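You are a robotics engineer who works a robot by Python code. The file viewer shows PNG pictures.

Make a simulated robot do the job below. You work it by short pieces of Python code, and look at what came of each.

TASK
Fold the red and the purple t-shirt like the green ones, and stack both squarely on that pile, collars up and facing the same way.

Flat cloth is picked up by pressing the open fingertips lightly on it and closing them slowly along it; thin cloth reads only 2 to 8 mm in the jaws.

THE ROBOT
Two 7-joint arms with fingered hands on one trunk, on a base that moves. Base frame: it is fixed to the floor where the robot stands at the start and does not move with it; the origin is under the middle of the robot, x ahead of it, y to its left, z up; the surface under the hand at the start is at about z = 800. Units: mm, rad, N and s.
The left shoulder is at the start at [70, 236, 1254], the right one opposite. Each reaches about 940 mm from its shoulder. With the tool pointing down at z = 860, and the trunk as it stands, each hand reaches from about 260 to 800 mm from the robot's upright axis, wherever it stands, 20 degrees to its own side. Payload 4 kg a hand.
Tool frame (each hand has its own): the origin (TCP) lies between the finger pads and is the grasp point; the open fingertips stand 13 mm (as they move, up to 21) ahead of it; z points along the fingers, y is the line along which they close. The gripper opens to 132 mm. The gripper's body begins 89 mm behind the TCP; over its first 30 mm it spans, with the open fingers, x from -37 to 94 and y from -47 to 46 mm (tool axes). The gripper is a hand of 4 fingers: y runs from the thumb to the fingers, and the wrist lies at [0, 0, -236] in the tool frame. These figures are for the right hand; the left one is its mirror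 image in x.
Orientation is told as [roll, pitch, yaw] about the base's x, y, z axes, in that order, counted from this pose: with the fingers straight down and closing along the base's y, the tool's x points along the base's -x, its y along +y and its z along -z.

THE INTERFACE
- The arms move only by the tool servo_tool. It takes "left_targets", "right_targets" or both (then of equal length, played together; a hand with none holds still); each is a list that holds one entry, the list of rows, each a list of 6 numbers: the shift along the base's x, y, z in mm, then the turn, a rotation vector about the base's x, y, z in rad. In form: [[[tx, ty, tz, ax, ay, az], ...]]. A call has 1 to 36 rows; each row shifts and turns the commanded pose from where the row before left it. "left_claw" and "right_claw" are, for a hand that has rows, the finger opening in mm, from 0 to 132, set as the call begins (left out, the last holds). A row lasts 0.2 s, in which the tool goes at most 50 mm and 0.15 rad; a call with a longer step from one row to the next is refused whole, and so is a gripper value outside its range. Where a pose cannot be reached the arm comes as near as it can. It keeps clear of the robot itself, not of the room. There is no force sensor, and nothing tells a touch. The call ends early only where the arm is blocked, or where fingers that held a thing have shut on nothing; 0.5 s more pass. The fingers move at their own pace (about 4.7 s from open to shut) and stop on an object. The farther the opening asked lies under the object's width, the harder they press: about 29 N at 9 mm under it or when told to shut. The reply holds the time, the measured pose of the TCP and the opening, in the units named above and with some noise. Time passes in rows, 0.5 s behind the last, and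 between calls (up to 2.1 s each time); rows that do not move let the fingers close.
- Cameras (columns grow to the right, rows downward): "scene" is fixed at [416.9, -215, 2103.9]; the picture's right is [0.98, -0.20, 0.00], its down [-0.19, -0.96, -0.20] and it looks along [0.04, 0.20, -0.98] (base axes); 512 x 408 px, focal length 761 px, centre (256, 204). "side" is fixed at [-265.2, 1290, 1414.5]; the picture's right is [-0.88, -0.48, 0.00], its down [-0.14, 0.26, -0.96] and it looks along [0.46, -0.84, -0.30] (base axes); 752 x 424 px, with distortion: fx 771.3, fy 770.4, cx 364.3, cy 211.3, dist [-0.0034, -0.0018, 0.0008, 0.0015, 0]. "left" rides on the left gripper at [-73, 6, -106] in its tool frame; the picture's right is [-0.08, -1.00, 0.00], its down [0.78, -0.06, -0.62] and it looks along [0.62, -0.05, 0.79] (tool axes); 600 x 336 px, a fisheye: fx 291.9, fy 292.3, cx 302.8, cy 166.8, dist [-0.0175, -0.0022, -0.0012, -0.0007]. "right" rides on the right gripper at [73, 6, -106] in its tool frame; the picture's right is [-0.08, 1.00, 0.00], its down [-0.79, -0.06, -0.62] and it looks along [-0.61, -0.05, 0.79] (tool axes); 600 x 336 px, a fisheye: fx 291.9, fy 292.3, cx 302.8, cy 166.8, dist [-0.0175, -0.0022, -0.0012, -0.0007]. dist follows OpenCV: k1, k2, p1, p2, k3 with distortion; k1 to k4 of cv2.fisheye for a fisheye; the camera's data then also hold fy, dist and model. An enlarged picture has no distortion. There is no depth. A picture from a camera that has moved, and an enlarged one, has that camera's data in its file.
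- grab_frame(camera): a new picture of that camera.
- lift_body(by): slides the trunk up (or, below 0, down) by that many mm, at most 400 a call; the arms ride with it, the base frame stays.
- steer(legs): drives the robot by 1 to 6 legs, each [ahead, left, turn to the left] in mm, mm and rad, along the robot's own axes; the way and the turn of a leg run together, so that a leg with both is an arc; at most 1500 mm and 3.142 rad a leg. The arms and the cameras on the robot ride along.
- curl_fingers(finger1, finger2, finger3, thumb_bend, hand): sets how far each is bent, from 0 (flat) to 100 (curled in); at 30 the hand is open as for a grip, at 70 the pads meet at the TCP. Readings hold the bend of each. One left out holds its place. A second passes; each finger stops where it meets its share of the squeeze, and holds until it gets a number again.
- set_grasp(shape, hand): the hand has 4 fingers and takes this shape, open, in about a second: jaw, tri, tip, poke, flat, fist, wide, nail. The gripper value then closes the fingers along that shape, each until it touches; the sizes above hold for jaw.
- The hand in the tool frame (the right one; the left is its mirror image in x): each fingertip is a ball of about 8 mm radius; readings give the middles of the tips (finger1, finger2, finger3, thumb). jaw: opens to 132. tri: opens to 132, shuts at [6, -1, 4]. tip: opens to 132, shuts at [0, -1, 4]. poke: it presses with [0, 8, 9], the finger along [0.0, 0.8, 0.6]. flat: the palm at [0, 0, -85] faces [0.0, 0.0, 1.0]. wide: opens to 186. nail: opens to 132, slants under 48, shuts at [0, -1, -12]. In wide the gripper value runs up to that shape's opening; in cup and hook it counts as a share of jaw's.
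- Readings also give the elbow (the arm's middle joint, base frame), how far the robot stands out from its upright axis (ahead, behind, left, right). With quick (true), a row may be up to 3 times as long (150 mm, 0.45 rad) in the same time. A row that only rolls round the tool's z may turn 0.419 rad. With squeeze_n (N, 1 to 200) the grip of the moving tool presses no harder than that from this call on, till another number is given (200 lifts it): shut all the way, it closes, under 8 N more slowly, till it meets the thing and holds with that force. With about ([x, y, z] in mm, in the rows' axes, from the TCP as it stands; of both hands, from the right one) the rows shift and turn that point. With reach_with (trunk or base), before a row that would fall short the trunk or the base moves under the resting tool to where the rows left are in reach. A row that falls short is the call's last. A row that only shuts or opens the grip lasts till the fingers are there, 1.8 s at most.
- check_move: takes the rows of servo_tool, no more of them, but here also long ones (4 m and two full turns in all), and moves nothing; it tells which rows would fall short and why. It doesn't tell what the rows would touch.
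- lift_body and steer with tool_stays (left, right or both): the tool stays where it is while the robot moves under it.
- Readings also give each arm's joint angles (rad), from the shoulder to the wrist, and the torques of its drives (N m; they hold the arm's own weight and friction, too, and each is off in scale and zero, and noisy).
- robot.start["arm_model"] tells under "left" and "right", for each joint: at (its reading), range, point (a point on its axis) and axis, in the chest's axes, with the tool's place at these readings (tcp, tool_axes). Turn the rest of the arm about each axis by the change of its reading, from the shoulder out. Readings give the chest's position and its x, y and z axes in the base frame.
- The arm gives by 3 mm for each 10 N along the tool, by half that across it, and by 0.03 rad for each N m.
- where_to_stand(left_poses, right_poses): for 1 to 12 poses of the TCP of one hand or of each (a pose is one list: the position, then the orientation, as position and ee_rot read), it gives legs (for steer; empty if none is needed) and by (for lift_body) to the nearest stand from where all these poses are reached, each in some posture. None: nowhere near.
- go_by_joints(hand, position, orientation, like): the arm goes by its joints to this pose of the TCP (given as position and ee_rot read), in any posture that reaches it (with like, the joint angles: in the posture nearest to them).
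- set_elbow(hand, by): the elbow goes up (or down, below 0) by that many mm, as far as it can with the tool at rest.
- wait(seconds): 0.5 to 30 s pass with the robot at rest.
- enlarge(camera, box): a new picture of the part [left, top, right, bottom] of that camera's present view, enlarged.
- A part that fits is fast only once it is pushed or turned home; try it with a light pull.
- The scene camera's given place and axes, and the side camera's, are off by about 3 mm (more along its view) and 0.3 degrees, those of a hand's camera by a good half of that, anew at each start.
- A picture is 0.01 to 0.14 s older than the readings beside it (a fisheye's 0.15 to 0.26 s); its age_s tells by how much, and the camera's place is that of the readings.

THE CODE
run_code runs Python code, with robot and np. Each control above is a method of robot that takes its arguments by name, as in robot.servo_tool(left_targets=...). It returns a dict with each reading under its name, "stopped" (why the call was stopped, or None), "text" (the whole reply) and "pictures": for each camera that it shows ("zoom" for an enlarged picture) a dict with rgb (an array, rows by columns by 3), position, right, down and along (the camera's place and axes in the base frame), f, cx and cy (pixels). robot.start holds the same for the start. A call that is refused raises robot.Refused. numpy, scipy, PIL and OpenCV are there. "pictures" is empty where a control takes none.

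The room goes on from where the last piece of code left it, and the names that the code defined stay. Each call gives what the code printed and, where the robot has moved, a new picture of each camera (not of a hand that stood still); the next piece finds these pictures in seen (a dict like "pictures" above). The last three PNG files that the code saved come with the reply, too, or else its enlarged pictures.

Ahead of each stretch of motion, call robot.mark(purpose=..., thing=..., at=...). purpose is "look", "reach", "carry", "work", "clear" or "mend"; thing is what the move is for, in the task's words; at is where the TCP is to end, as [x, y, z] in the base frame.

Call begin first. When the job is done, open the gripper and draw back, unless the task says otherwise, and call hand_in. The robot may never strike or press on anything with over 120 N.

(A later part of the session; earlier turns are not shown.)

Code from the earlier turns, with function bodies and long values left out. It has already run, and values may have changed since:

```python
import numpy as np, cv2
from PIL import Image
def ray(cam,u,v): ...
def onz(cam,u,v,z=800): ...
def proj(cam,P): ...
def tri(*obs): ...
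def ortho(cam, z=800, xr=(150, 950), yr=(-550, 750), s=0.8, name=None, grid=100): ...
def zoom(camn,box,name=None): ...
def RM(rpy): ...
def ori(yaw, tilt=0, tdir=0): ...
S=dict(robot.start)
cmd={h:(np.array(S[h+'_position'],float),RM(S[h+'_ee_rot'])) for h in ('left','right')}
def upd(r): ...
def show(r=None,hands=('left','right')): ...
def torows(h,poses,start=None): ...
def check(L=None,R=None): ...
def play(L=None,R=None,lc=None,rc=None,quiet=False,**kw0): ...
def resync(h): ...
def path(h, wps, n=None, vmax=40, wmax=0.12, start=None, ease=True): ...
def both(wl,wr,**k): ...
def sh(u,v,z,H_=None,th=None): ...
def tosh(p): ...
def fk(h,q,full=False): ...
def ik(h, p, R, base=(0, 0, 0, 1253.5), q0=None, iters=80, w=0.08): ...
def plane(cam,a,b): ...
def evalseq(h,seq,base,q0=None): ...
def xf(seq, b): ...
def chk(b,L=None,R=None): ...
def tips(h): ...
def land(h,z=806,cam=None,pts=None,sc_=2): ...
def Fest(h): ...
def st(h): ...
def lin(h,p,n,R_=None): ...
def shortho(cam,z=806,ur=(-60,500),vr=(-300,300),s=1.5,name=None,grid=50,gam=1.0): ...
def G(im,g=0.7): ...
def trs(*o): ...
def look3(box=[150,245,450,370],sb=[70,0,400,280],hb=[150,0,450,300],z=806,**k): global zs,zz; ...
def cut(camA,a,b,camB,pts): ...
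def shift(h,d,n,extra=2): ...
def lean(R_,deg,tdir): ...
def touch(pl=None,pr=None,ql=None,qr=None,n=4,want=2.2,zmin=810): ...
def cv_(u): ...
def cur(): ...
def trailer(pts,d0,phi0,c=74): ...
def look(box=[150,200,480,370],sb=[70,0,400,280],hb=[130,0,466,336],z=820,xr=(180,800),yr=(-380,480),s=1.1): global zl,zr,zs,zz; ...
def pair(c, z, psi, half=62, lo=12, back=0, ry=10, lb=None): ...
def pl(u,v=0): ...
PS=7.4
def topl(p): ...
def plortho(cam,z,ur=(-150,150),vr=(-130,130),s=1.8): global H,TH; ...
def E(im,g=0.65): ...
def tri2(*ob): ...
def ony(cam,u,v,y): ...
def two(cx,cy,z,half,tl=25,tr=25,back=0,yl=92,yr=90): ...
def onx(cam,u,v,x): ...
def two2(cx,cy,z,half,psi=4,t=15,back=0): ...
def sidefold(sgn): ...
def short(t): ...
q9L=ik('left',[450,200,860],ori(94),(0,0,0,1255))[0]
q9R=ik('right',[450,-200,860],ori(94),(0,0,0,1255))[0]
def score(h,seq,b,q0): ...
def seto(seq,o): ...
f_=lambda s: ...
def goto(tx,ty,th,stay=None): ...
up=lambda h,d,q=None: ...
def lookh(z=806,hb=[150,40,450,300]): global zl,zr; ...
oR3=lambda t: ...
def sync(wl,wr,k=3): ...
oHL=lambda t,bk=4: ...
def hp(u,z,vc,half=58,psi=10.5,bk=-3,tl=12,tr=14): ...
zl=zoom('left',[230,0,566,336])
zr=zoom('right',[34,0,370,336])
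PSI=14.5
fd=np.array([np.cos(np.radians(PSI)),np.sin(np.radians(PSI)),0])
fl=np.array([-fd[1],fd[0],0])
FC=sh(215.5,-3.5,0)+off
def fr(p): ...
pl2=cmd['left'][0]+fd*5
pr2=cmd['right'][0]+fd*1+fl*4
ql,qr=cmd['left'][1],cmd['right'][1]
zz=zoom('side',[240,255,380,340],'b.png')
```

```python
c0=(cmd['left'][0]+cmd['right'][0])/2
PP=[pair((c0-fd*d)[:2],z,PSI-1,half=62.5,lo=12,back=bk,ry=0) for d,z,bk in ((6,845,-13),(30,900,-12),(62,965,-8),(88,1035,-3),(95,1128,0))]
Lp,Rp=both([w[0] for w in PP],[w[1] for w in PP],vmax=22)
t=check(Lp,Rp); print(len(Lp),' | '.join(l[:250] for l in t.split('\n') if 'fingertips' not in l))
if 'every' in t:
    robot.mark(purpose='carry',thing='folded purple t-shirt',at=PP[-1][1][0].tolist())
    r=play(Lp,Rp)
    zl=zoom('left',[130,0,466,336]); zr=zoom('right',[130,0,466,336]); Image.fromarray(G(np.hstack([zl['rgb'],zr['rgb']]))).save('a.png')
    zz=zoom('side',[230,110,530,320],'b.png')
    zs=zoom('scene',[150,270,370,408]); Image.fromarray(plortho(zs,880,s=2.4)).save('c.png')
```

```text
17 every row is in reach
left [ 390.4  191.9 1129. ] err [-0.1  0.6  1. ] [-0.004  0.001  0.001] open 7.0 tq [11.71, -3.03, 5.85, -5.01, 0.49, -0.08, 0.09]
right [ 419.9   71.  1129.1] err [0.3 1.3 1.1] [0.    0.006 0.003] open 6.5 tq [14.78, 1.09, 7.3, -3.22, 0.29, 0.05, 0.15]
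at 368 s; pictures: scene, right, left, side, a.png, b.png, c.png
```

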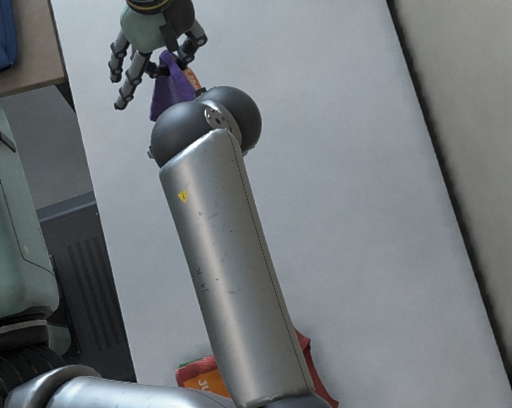

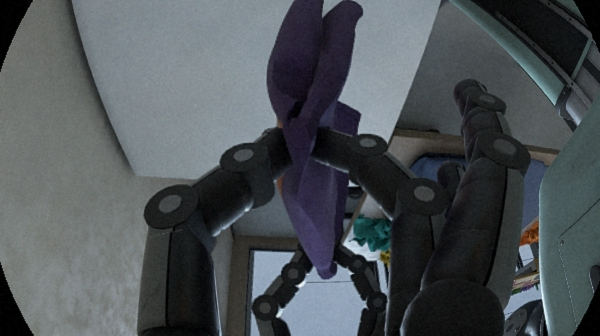

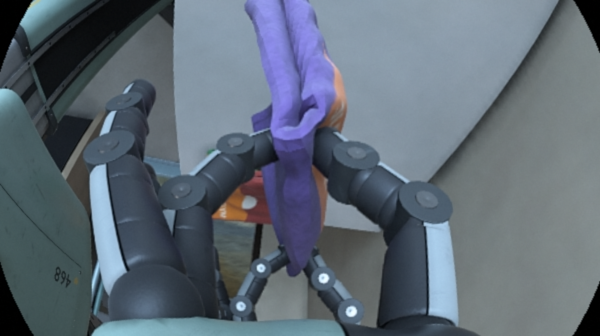

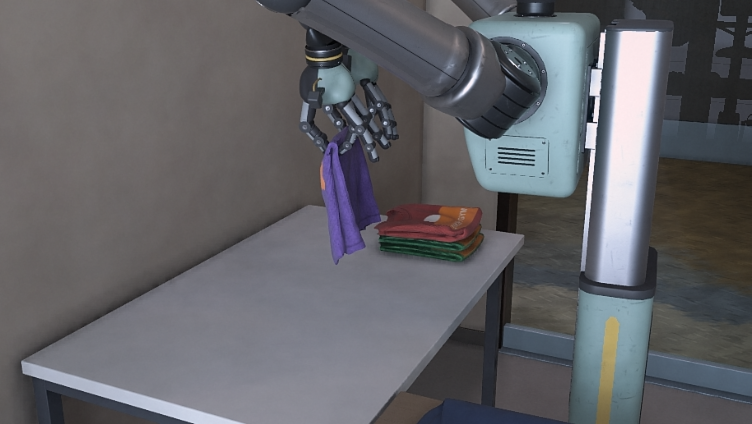

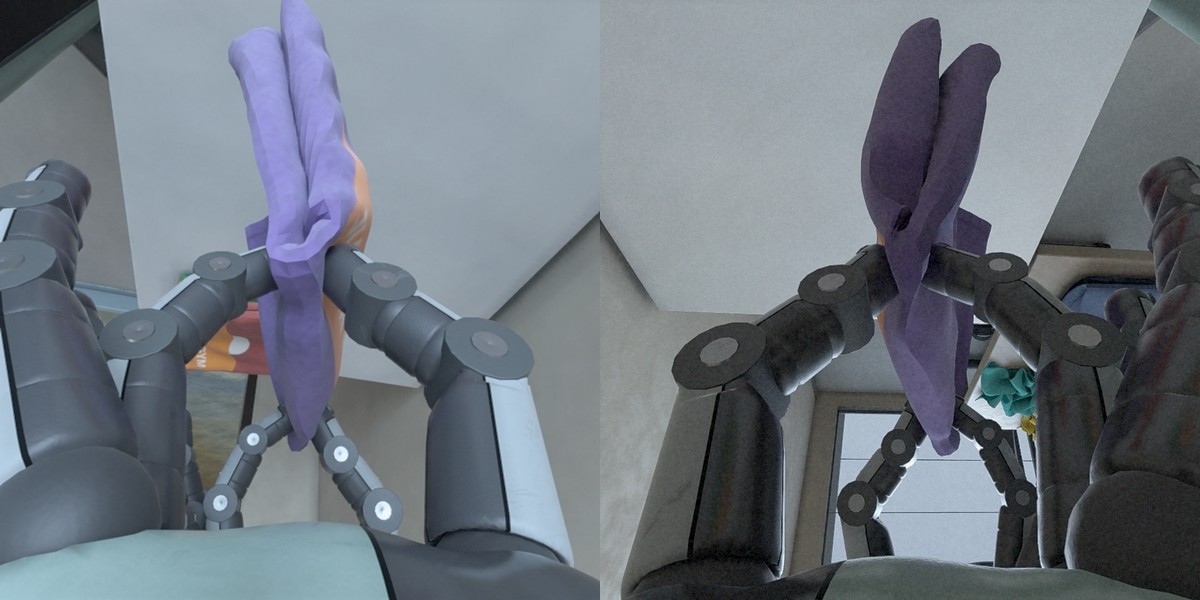

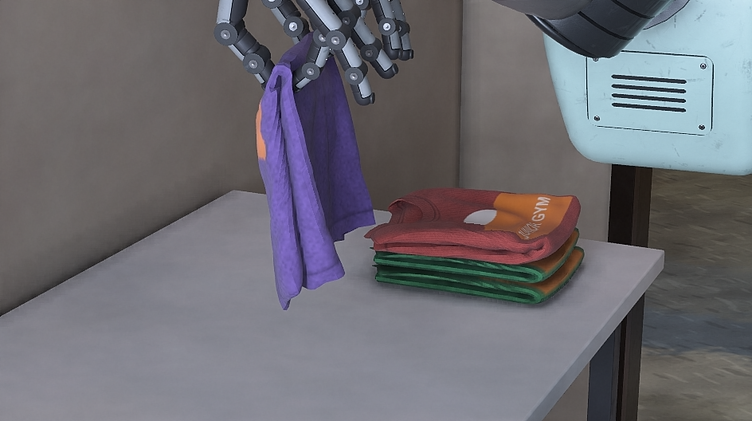

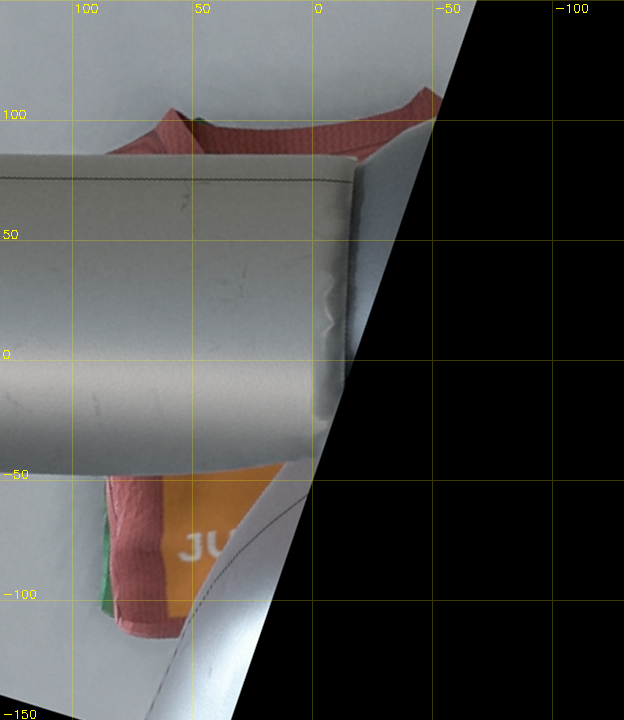

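```python
c1=(cmd['left'][0]+cmd['right'][0])/2
a_=np.radians(PSI-1); f1=np.array([np.cos(a_),np.sin(a_),0]); l1=np.array([-f1[1],f1[0],0])
def rel(p): d=np.array(p)-c1; return np.array([d@f1,d@l1,d[2]]).round(0)
zl2=zoom('left',[200,0,400,200]); 
for nm,ob in dict(hemR=((zz,374,222),(zr,398,52),(zl,246,226)),hemL=((zz,343,275),(zr,390,225)),hemL2=((zz,306,290),(zl,268,28)),shL=((zz,285,308),(zl,292,0))).items():
    p,e=tri(*ob); print(nm,rel(p),e)
for l_ in (80,): 
    for nm,uv in dict(shL=(285,308),hemLa=(305,290),hemLb=(343,275),).items():
        o,d=ray(zz,*uv); t_=(l_-(o-c1)@l1)/(d@l1); print(nm,rel(o+d*t_))
o,d=ray(zr,335,18); t_=(-85-(o-c1)@l1)/(d@l1); print('shR',rel(o+d*t_))
o,d=ray(zr,385,45); t_=(-75-(o-c1)@l1)/(d@l1); print('hemR',rel(o+d*t_))
print('pile red: collar L',topl(onz(zz,366,236,870)),'top',[ (z,topl(onz(zz,555,240,z))) for z in (870,885)])
```

```text
hemR [ -51.  -67. -166.] [3.8, 4.6, 4.0]
hemL [ -57.   66. -170.] [3.9, 3.9]
hemL2 [ -27.   81. -180.] [3.1, 3.1]
shL [ -13.   93. -194.] [4.3, 4.3]
shL [  -4.   80. -200.]
hemLa [ -23.   80. -182.]
hemLb [ -57.   80. -165.]
shR [ -19.  -85. -181.]
hemR [ -46.  -75. -162.]
pile red: collar L [ 95.  102.2 870. ] top [(870, array([-105.1,   40.1,  870. ])), (885, array([-115.2,   84. ,  885. ]))]
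at 368 s; pictures: 700_zoom.png
```

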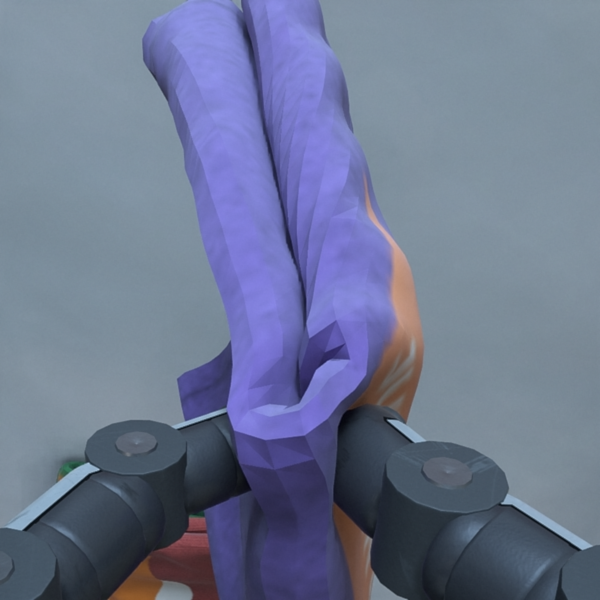

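```python
def pp(u,z,bk,v=0,psi=None): return pair(pl(u,v),z,PS if psi is None else psi,half=62.5,lo=12,back=bk,ry=0)
bP=(-24,6,-0.427,S['chest position'][2])
seq=[pp(110,1122,8),pp(148,1080,12),pp(150,1058,12),pp(90,1036,14),pp(0,975,19),pp(-85,922,28),pp(-135,916,28),pp(-150,985,20)]
print('L',evalseq('left',[w[0] for w in seq],bP,q9L)); print('R',evalseq('right',[w[1] for w in seq],bP,q9R))
robot.mark(purpose='carry',thing='folded purple t-shirt',at=seq[5][1][0].tolist())
goto(*bP[:3]); show()
Lp,Rp=both([w[0] for w in seq[:2]],[w[1] for w in seq[:2]],vmax=20,wmax=0.06)
t=check(Lp+[w[0] for w in seq[2:]],Rp+[w[1] for w in seq[2:]]); print(len(Lp),' | '.join(l[:250] for l in t.split('\n') if 'fingertips' not in l))
if 'every' in t:
    r=play(Lp,Rp)
zl=zoom('left',[130,0,466,336]); zr=zoom('right',[130,0,466,336]); Image.fromarray(G(np.hstack([zl['rgb'],zr['rgb']]))).save('a.png')
zz=zoom('side',[300,130,520,280],'b.png')
```

```text
L [(np.float64(0.0), np.float64(0.26), 5), (np.float64(0.0), np.float64(0.29), 5), (np.float64(0.0), np.float64(0.29), 5), (np.float64(0.0), np.float64(0.3), 5), (np.float64(0.0), np.float64(0.3), 5), (np.float64(0.0), np.float64(0.07), 2), (np.float64(14.0), np.float64(0.02), 2), (np.float64(0.0), np.float64(0.1), 2)]
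R [(np.float64(0.0), np.float64(0.25), 5), (np.float64(0.0), np.float64(0.33), 5), (np.float64(0.0), np.float64(0.33), 5), (np.float64(0.0), np.float64(0.35), 5), (np.float64(0.0), np.float64(0.4), 5), (np.float64(0.0), np.float64(0.29), 4), (np.float64(0.0), np.float64(0.18), 4), (np.float64(0.0), np.float64(0.14), 4)]
steer None [-23.4, 5.0, -0.432] [-20.8, 5.9, 1255.1]
left [ 357.4  -25.7 1127.9] err [0. 0. 0.] [0. 0. 0.] open 6.7 tq [11.23, -3.48, 6.06, -4.46, 0.45, 0.08, 0.08]
right [ 318.1 -143.3 1128.7] err [0. 0. 0.] [0. 0. 0.] open 6.2 tq [15.54, 1.17, 7.25, -3.46, 0.16, 0.15, 0.18]
19 left hand would fall short: row 24 (row 24: the arm would meet the robot's body; short by 17.0 mm and 0.0 rad; another posture of the arm reaches the last pose; with reach_with the robot looks for a place from which the rows are in reach)
at 371 s; pictures: scene, right, left, side, a.png, b.png
```

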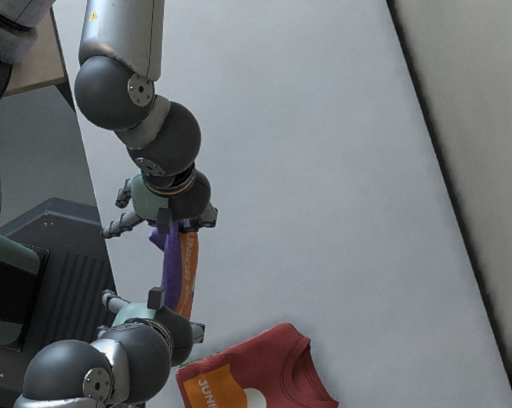

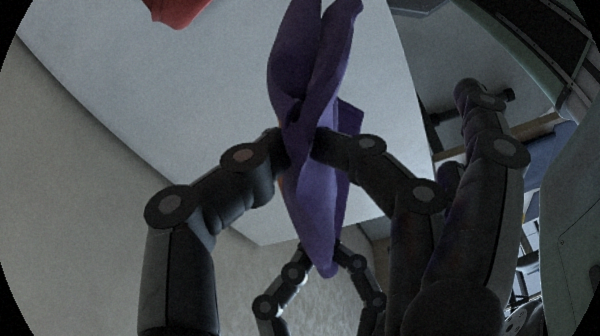

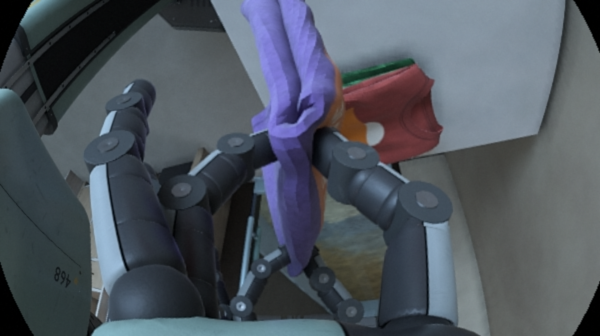

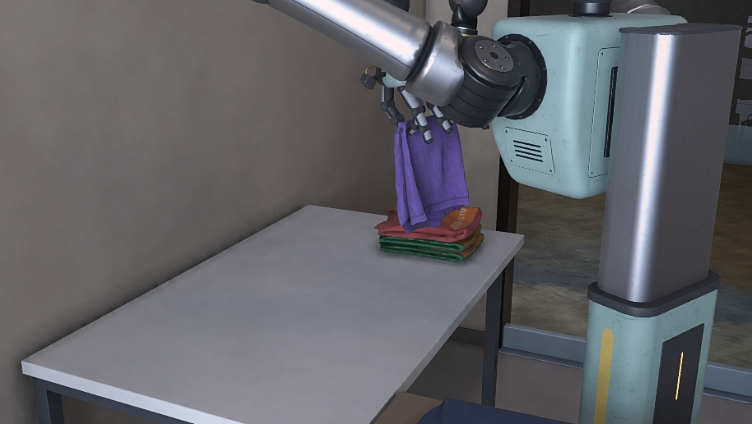

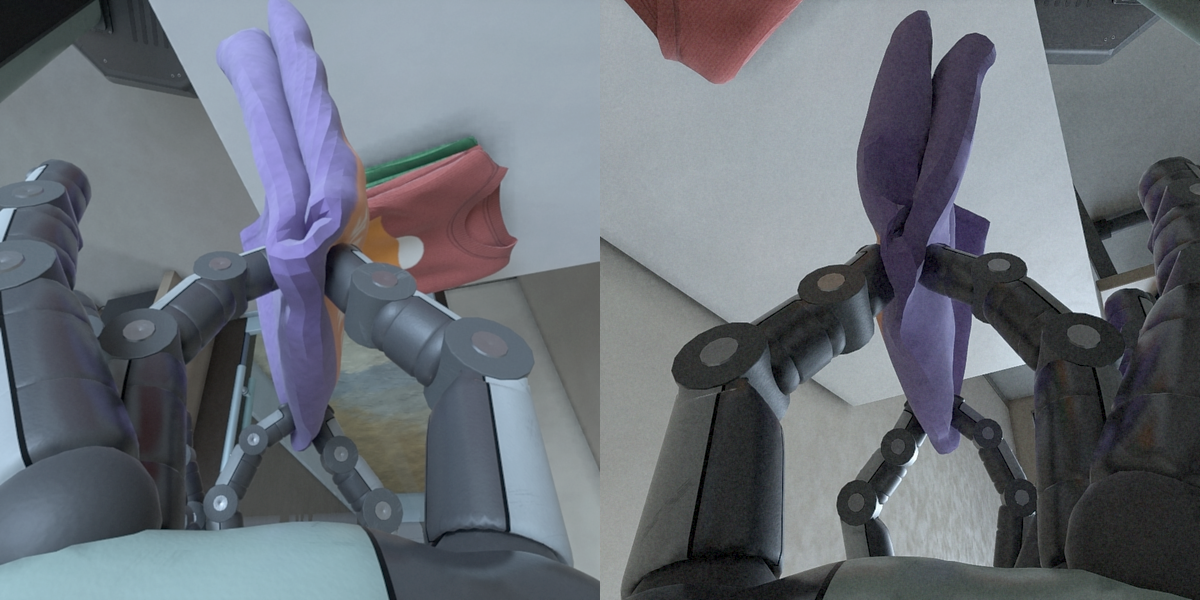

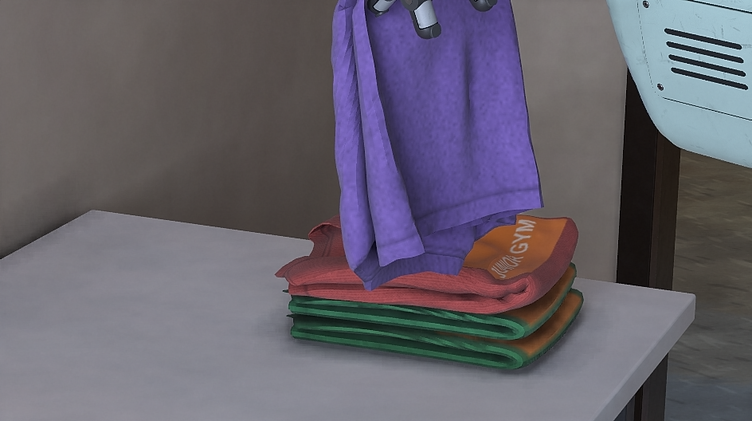

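```python
zs=zoom('scene',[150,270,370,408]); Image.fromarray(plortho(zs,878,s=2.4)).save('c.png')
sc=robot.grab_frame(camera='scene')['pictures']['scene']
p,e=tri((zl,508,169),(sc,311,341)); print('collarL',topl(p),p[2],e)
p,e=tri((zl,517,240),(sc,339,403)); print('collarR',topl(p),p[2],e)
p,e=tri((zl,477,146),(sc,289,323)); print('shoulderL',topl(p),p[2],e)
base_=[pp(110,1122,8),pp(148,1080,12),pp(150,1058,12),pp(90,1036,14),pp(0,975,19)]
for tail in ([pp(-85,922,26),pp(-130,918,22),pp(-140,985,10)],[pp(-85,922,24),pp(-128,920,18),pp(-135,985,8)],[pp(-85,922,28),pp(-132,918,20),pp(-140,985,8)]):
    s_=base_+tail
    Lp,Rp=both([w[0] for w in s_],[w[1] for w in s_],vmax=40)
    print(len(Lp),' | '.join(l[:200] for l in check(Lp,Rp).split('\n') if 'fingertips' not in l))
```

```text
collarL [108.7  55.8 857. ] 857.0 [2.8, 2.8]
collarR [117.5 -50.  858.5] 858.5 [2.3, 2.3]
shoulderL [ 82.9  93.8 856.7] 856.7 [0.9, 0.9]
22 every row is in reach
21 every row is in reach
22 every row is in reach
at 371 s; pictures: scene, side, c.png
```

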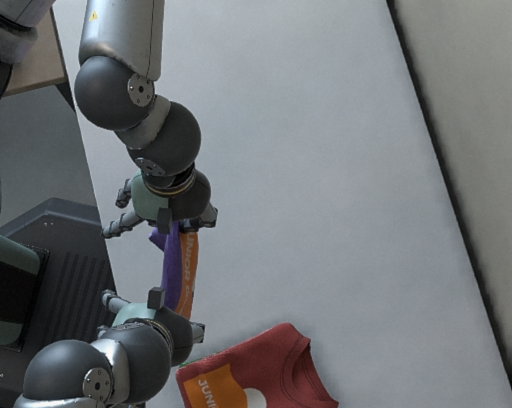

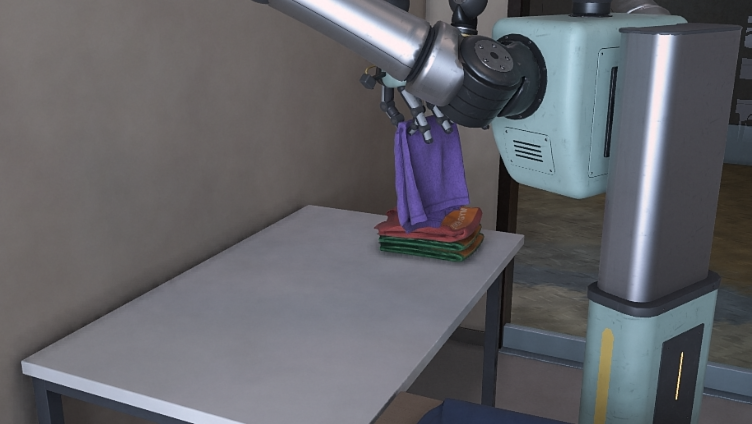

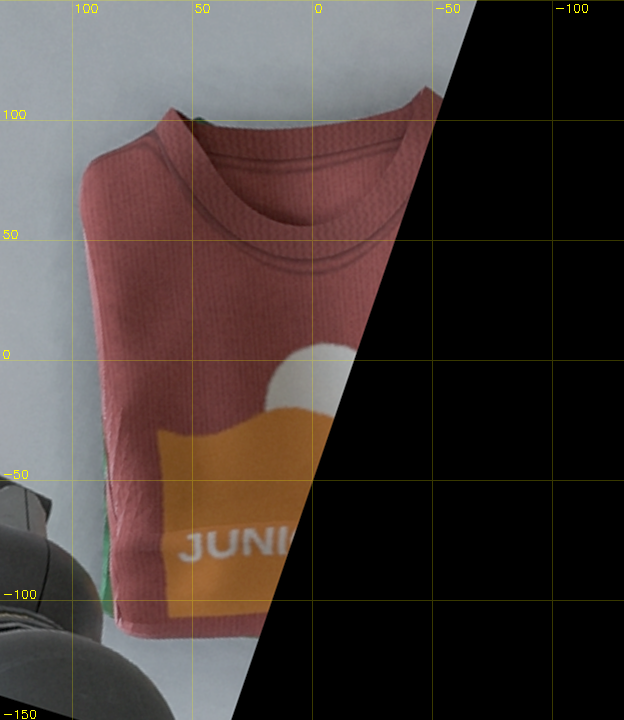

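```python
PH=PS+1.5
s_=[pp(105,1122,8,3,PH),pp(146,1082,12,4,PH),pp(150,1054,12,4,PH)]
Lp,Rp=both([w[0] for w in s_],[w[1] for w in s_],vmax=20,wmax=0.06)
t=check(Lp,Rp); print(len(Lp),t[:30])
if 'every' in t:
    robot.mark(purpose='carry',thing='folded purple t-shirt',at=pp(-86,921,26)[1][0].tolist())
    r=play(Lp,Rp)
zl=zoom('left',[130,0,466,336]); zr=zoom('right',[130,0,466,336]); Image.fromarray(G(np.hstack([zl['rgb'],zr['rgb']]))).save('a.png')
zz=zoom('side',[300,130,520,280],'b.png')
```

```text
20 every row is in reach
left fin
left [ 549.6 -185.7 1054.2] err [-1.  -0.7  0.2] [-0.003 -0.004 -0.   ] open 6.5 tq [18.47, 0.29, 7.32, -4.0, -0.12, -0.15, 0.02]
right [ 569.  -309.  1053.9] err [-0.9 -0.5 -0.1] [-0.003 -0.002 -0.003] open 6.2 tq [24.34, 0.96, 5.86, -4.55, 0.33, -0.13, 0.02]
at 377 s; pictures: scene, right, left, side, a.png, b.png
```

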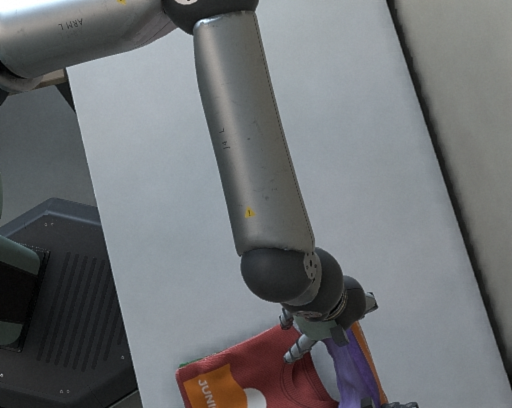

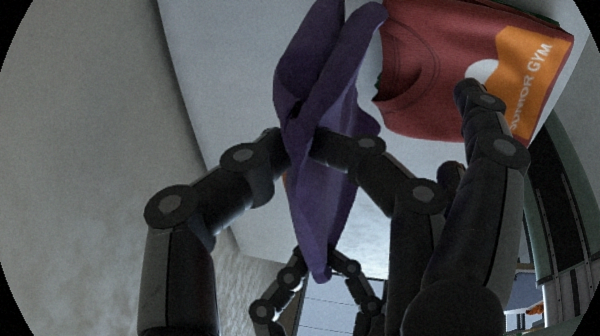

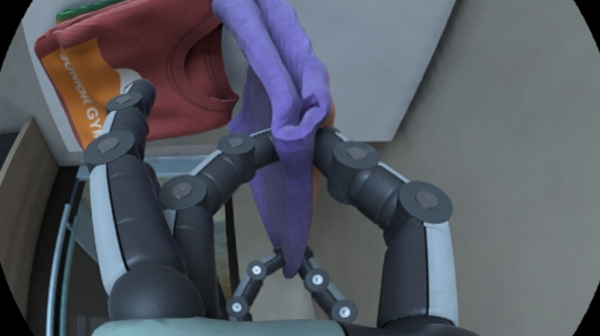

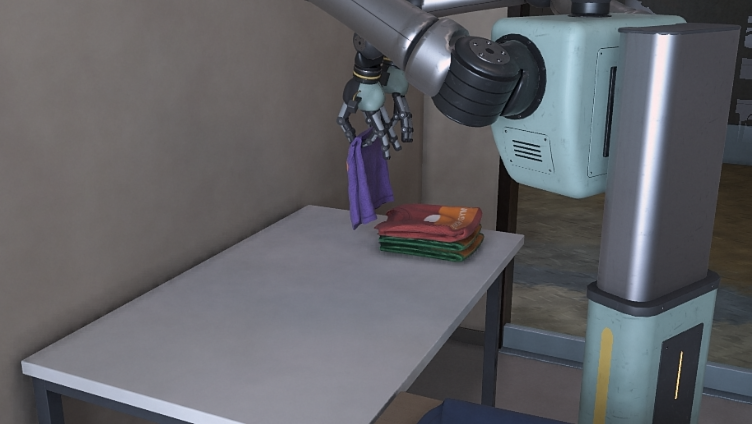

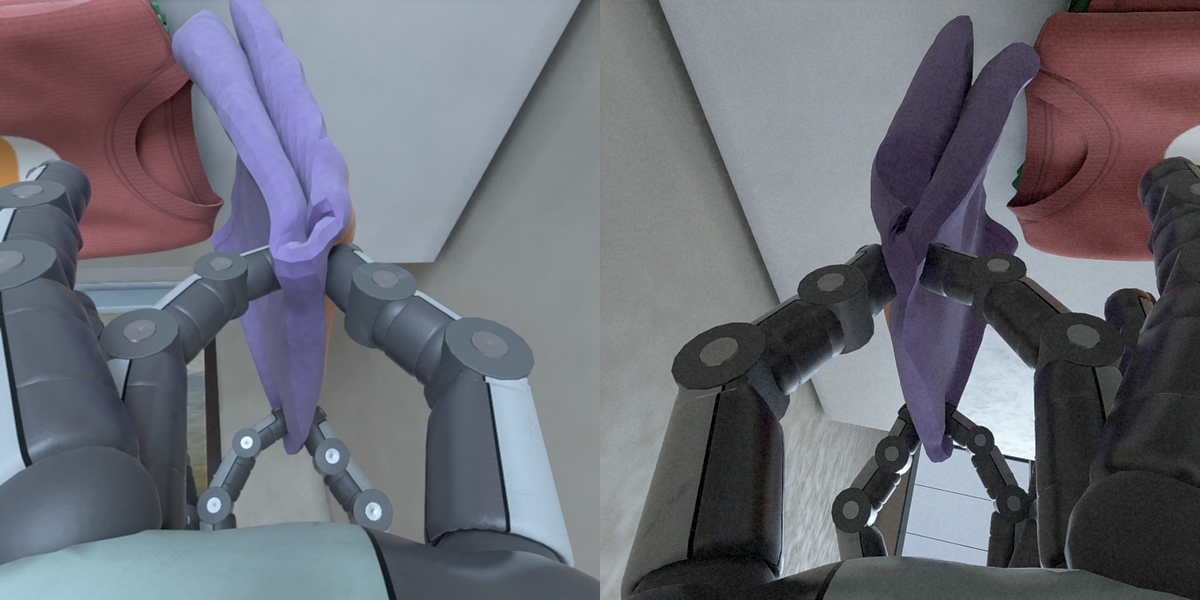

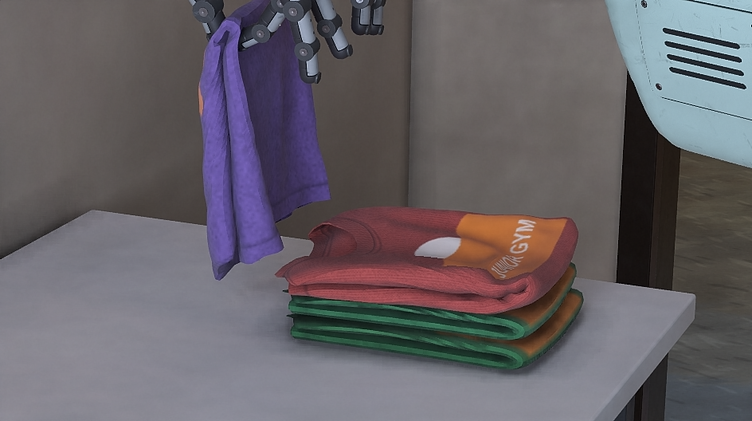

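```python
s_=[pp(150,1038,12,4,PH),pp(124,1031,13,3.5,PH),pp(88,1020,14,3,PH),pp(40,992,17,2,PH),pp(0,970,19,1,PH)]
Lp,Rp=both([w[0] for w in s_],[w[1] for w in s_],vmax=14,wmax=0.06)
t=check(Lp,Rp); print(len(Lp),t[:30])
if 'every' in t:
    r=play(Lp,Rp)
zl=zoom('left',[130,0,466,336]); zr=zoom('right',[130,0,466,336]); Image.fromarray(G(np.hstack([zl['rgb'],zr['rgb']]))).save('a.png')
zz=zoom('side',[330,160,510,280],'b.png')
```

```text
15 every row is in reach
left fin
left [ 400.1 -208.1  970.5] err [-2.1 -0.8  0.5] [-0.003  0.001 -0.001] open 6.2 tq [15.81, 2.58, 6.71, -1.22, -0.45, -0.11, 0.14]
right [ 419.3 -332.8  969.9] err [-2.2 -2.  -0.1] [ 0.001 -0.001  0.003] open 6.2 tq [18.44, -1.48, 8.2, -1.74, 0.54, -0.21, 0.14]
at 384 s; pictures: scene, right, left, side, a.png, b.png
```

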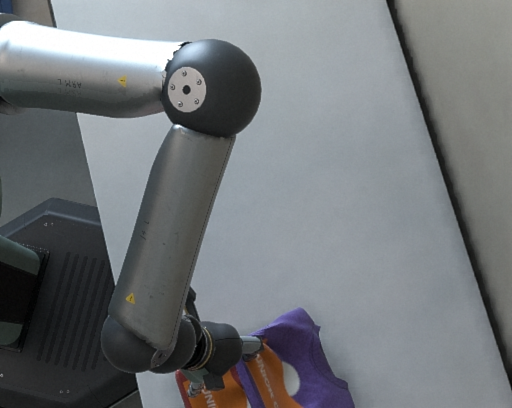

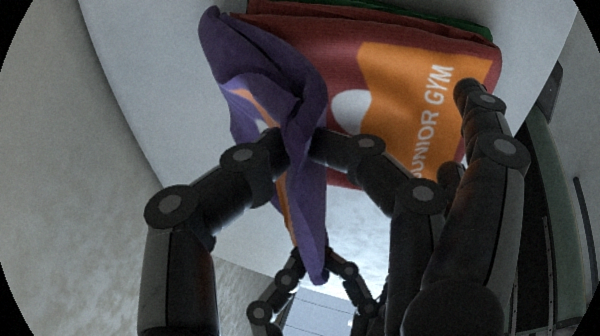

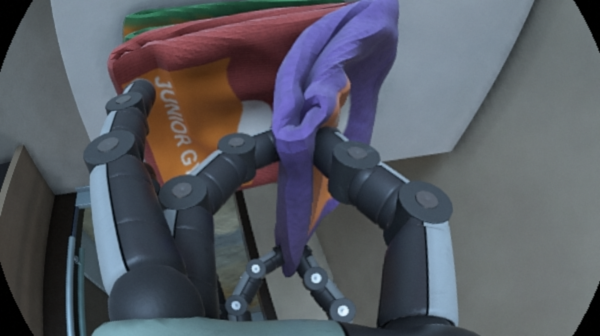

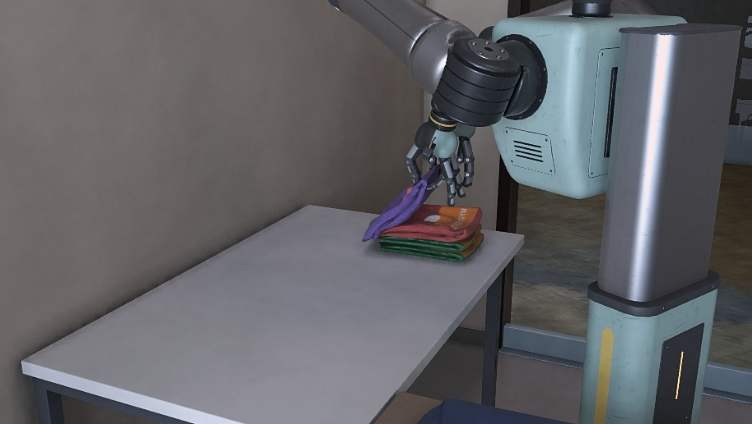

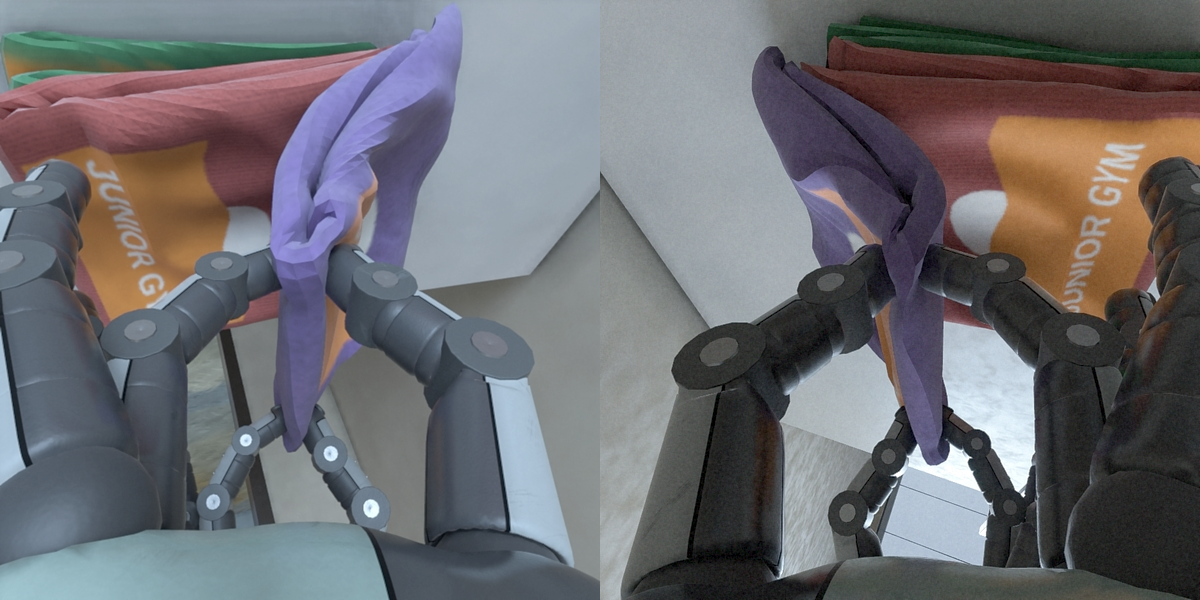

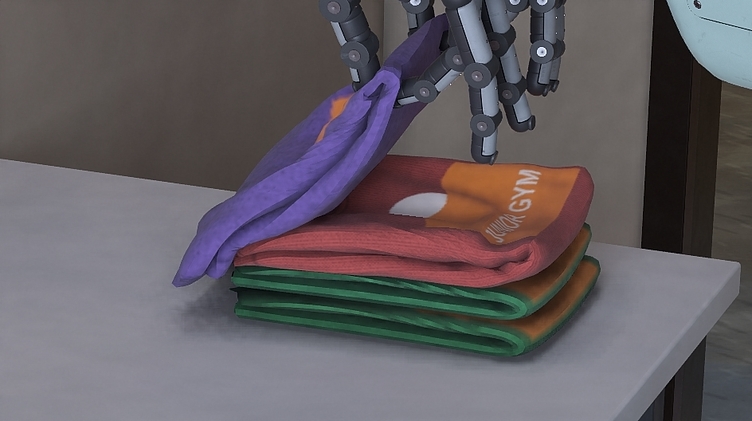

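```python
zs=zoom('scene',[200,280,380,408]); Image.fromarray(plortho(zs,850,ur=(-50,190),s=2.6)).save('c.png')
sc=robot.grab_frame(camera='scene')['pictures']['scene']
p,e=tri((zl,450,5),(sc,301,307)); print('shoulderL',topl(p),p[2],e)
p,e=tri((zz,177,286),(sc,301,307)); print('shoulderL',topl(p),p[2],e)
print('shoulderR',[topl(onz(zr,170,47,z)) for z in (850,860)],'red shR',[topl(onz(zr,203,65,z)) for z in (860,)],'green',topl(onz(zr,230,25,835)))
```

```text
shoulderL [108.9 110.  845.5] 845.5 [2.3, 2.3]
shoulderL [114.3 113.8 838.3] 838.3 [4.1, 4.1]
shoulderR [array([118.9, -84.9, 850. ]), array([111.4, -88.5, 860. ])] red shR [array([ 94.3, -81.2, 860. ])] green [ 88.2 -92.1 835. ]
at 384 s; pictures: c.png
```

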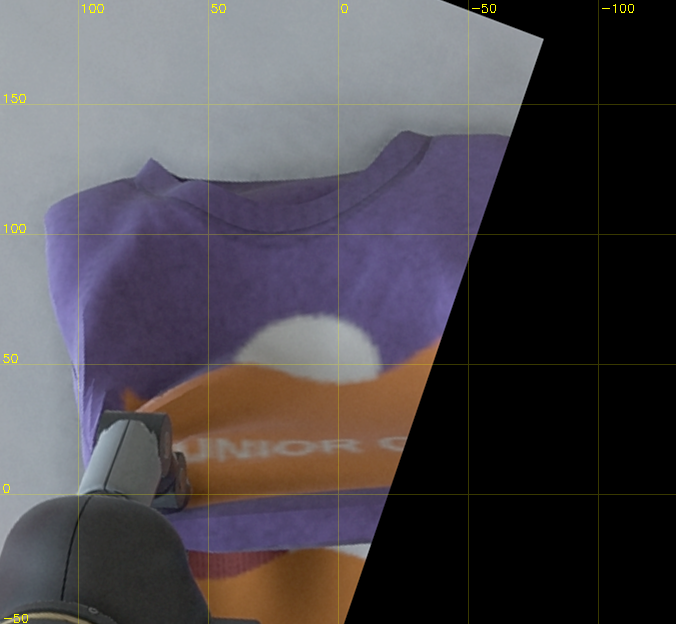

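```python
s_=[pp(-20,970,20,-1,PS-2),pp(-45,960,22,-1,PS-4)]
Lp,Rp=both([w[0] for w in s_],[w[1] for w in s_],vmax=10,wmax=0.03)
t=check(Lp,Rp); print(len(Lp),t[:30])
if 'every' in t:
    r=play(Lp,Rp)
zl=zoom('left',[130,0,466,336]); zr=zoom('right',[130,0,466,336]); Image.fromarray(G(np.hstack([zl['rgb'],zr['rgb']]))).save('a.png')
zz=zoom('side',[330,160,510,280],'b.png')
zs=zoom('scene',[170,280,380,408]); Image.fromarray(plortho(zs,870,ur=(-100,190),s=2.4)).save('c.png')
```

```text
8 every row is in reach
left fin
left [ 362.4 -214.8  960.8] err [-1.4 -0.4  0.8] [-0.    -0.004  0.   ] open 6.2 tq [14.97, 3.3, 5.94, -1.93, -0.58, -0.21, 0.08]
right [ 369.7 -339.6  960.8] err [-1.5 -0.4  0.8] [-0.002  0.    -0.001] open 6.1 tq [15.75, -3.29, 7.81, -0.92, 0.48, -0.15, 0.1]
at 388 s; pictures: scene, right, left, side, a.png, b.png, c.png
```

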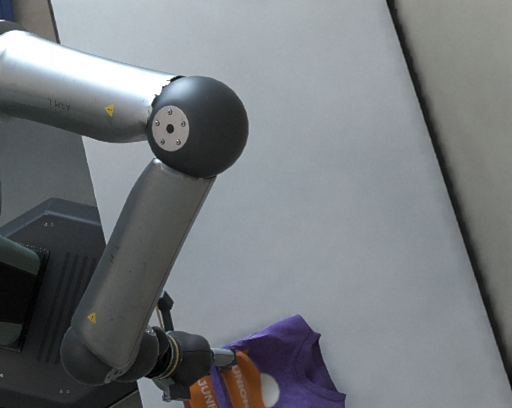

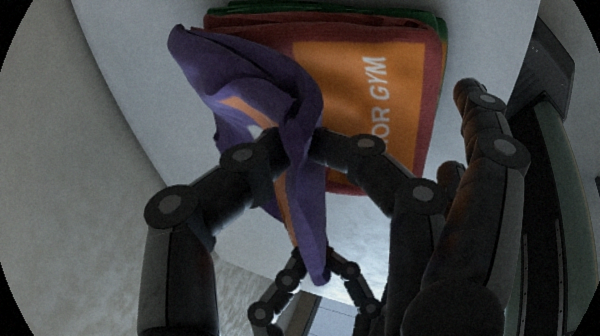

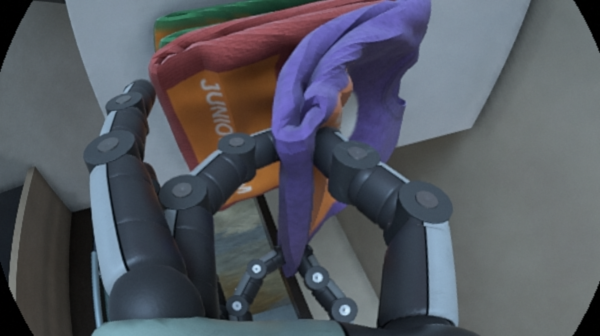

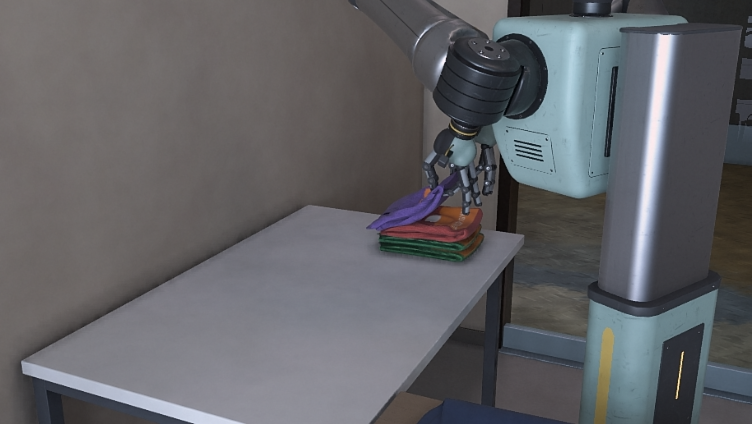

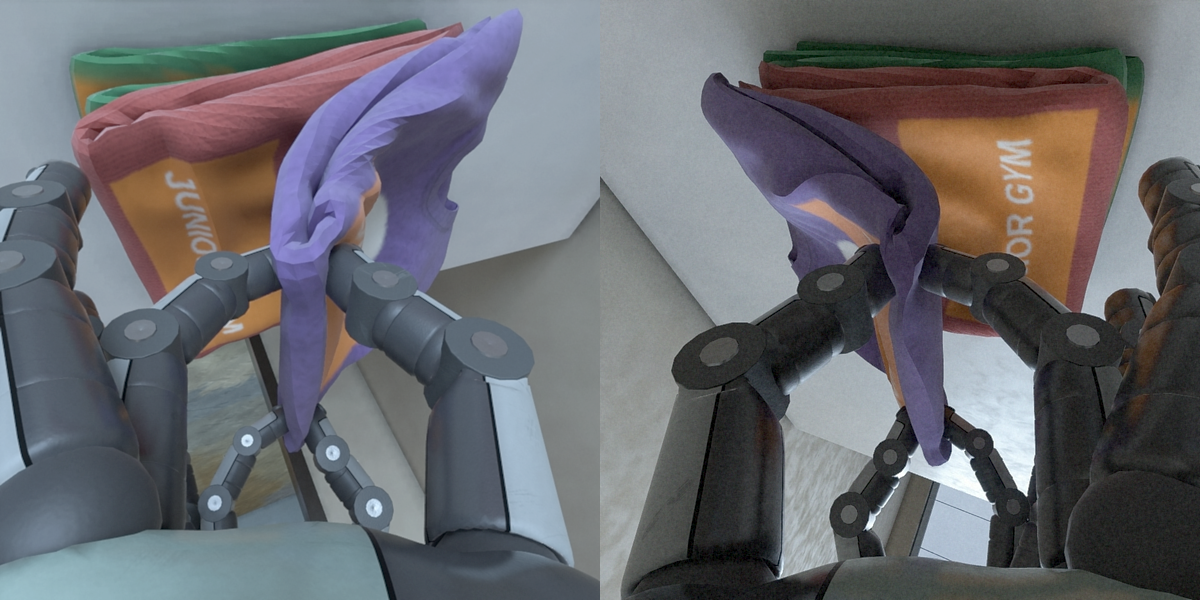

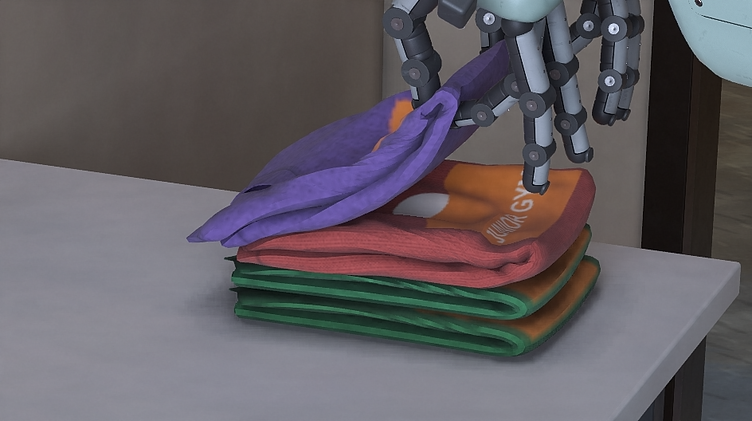

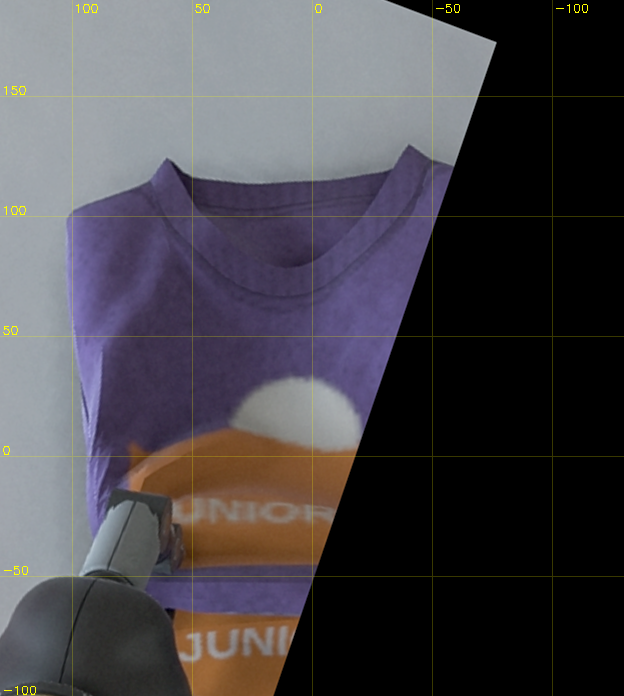

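```python
s_=[pp(-66,946,24,-3,PS-5),pp(-80,923,26,-3,PS-5)]
Lp,Rp=both([w[0] for w in s_],[w[1] for w in s_],vmax=10,wmax=0.03)
t=check(Lp,Rp); print(len(Lp),t[:200])
if 'every' in t:
    r=play(Lp,Rp)
zl=zoom('left',[130,0,466,336]); zr=zoom('right',[130,0,466,336]); Image.fromarray(G(np.hstack([zl['rgb'],zr['rgb']]))).save('a.png')
zz=zoom('side',[345,170,515,280],'b.png')
zs=zoom('scene',[160,280,370,408]); Image.fromarray(plortho(zs,885,ur=(-130,160),s=2.4)).save('c.png')
```

```text
8 every row is in reach
left fingertips at the last pose, as now bent (base frame): [[263.0, -202.0, 882.0], [321.0, -222.0, 914.0], [251.0, -247.0, 890.0], [339.0, -221.0, 925.0]]
right fingertips at t
left [ 328.7 -220.7  923.4] err [-1.7  0.1  0.4] [ 0.003 -0.002  0.   ] open 6.2 tq [13.6, 2.95, 5.44, -1.09, -0.69, -0.18, 0.09]
right [ 333.8 -345.5  923.6] err [-1.9  0.2  0.6] [ 0.    -0.     0.001] open 6.1 tq [13.94, -2.1, 7.26, 1.16, 0.79, -0.28, -0.01]
at 394 s; pictures: scene, right, left, side, a.png, b.png, c.png
```

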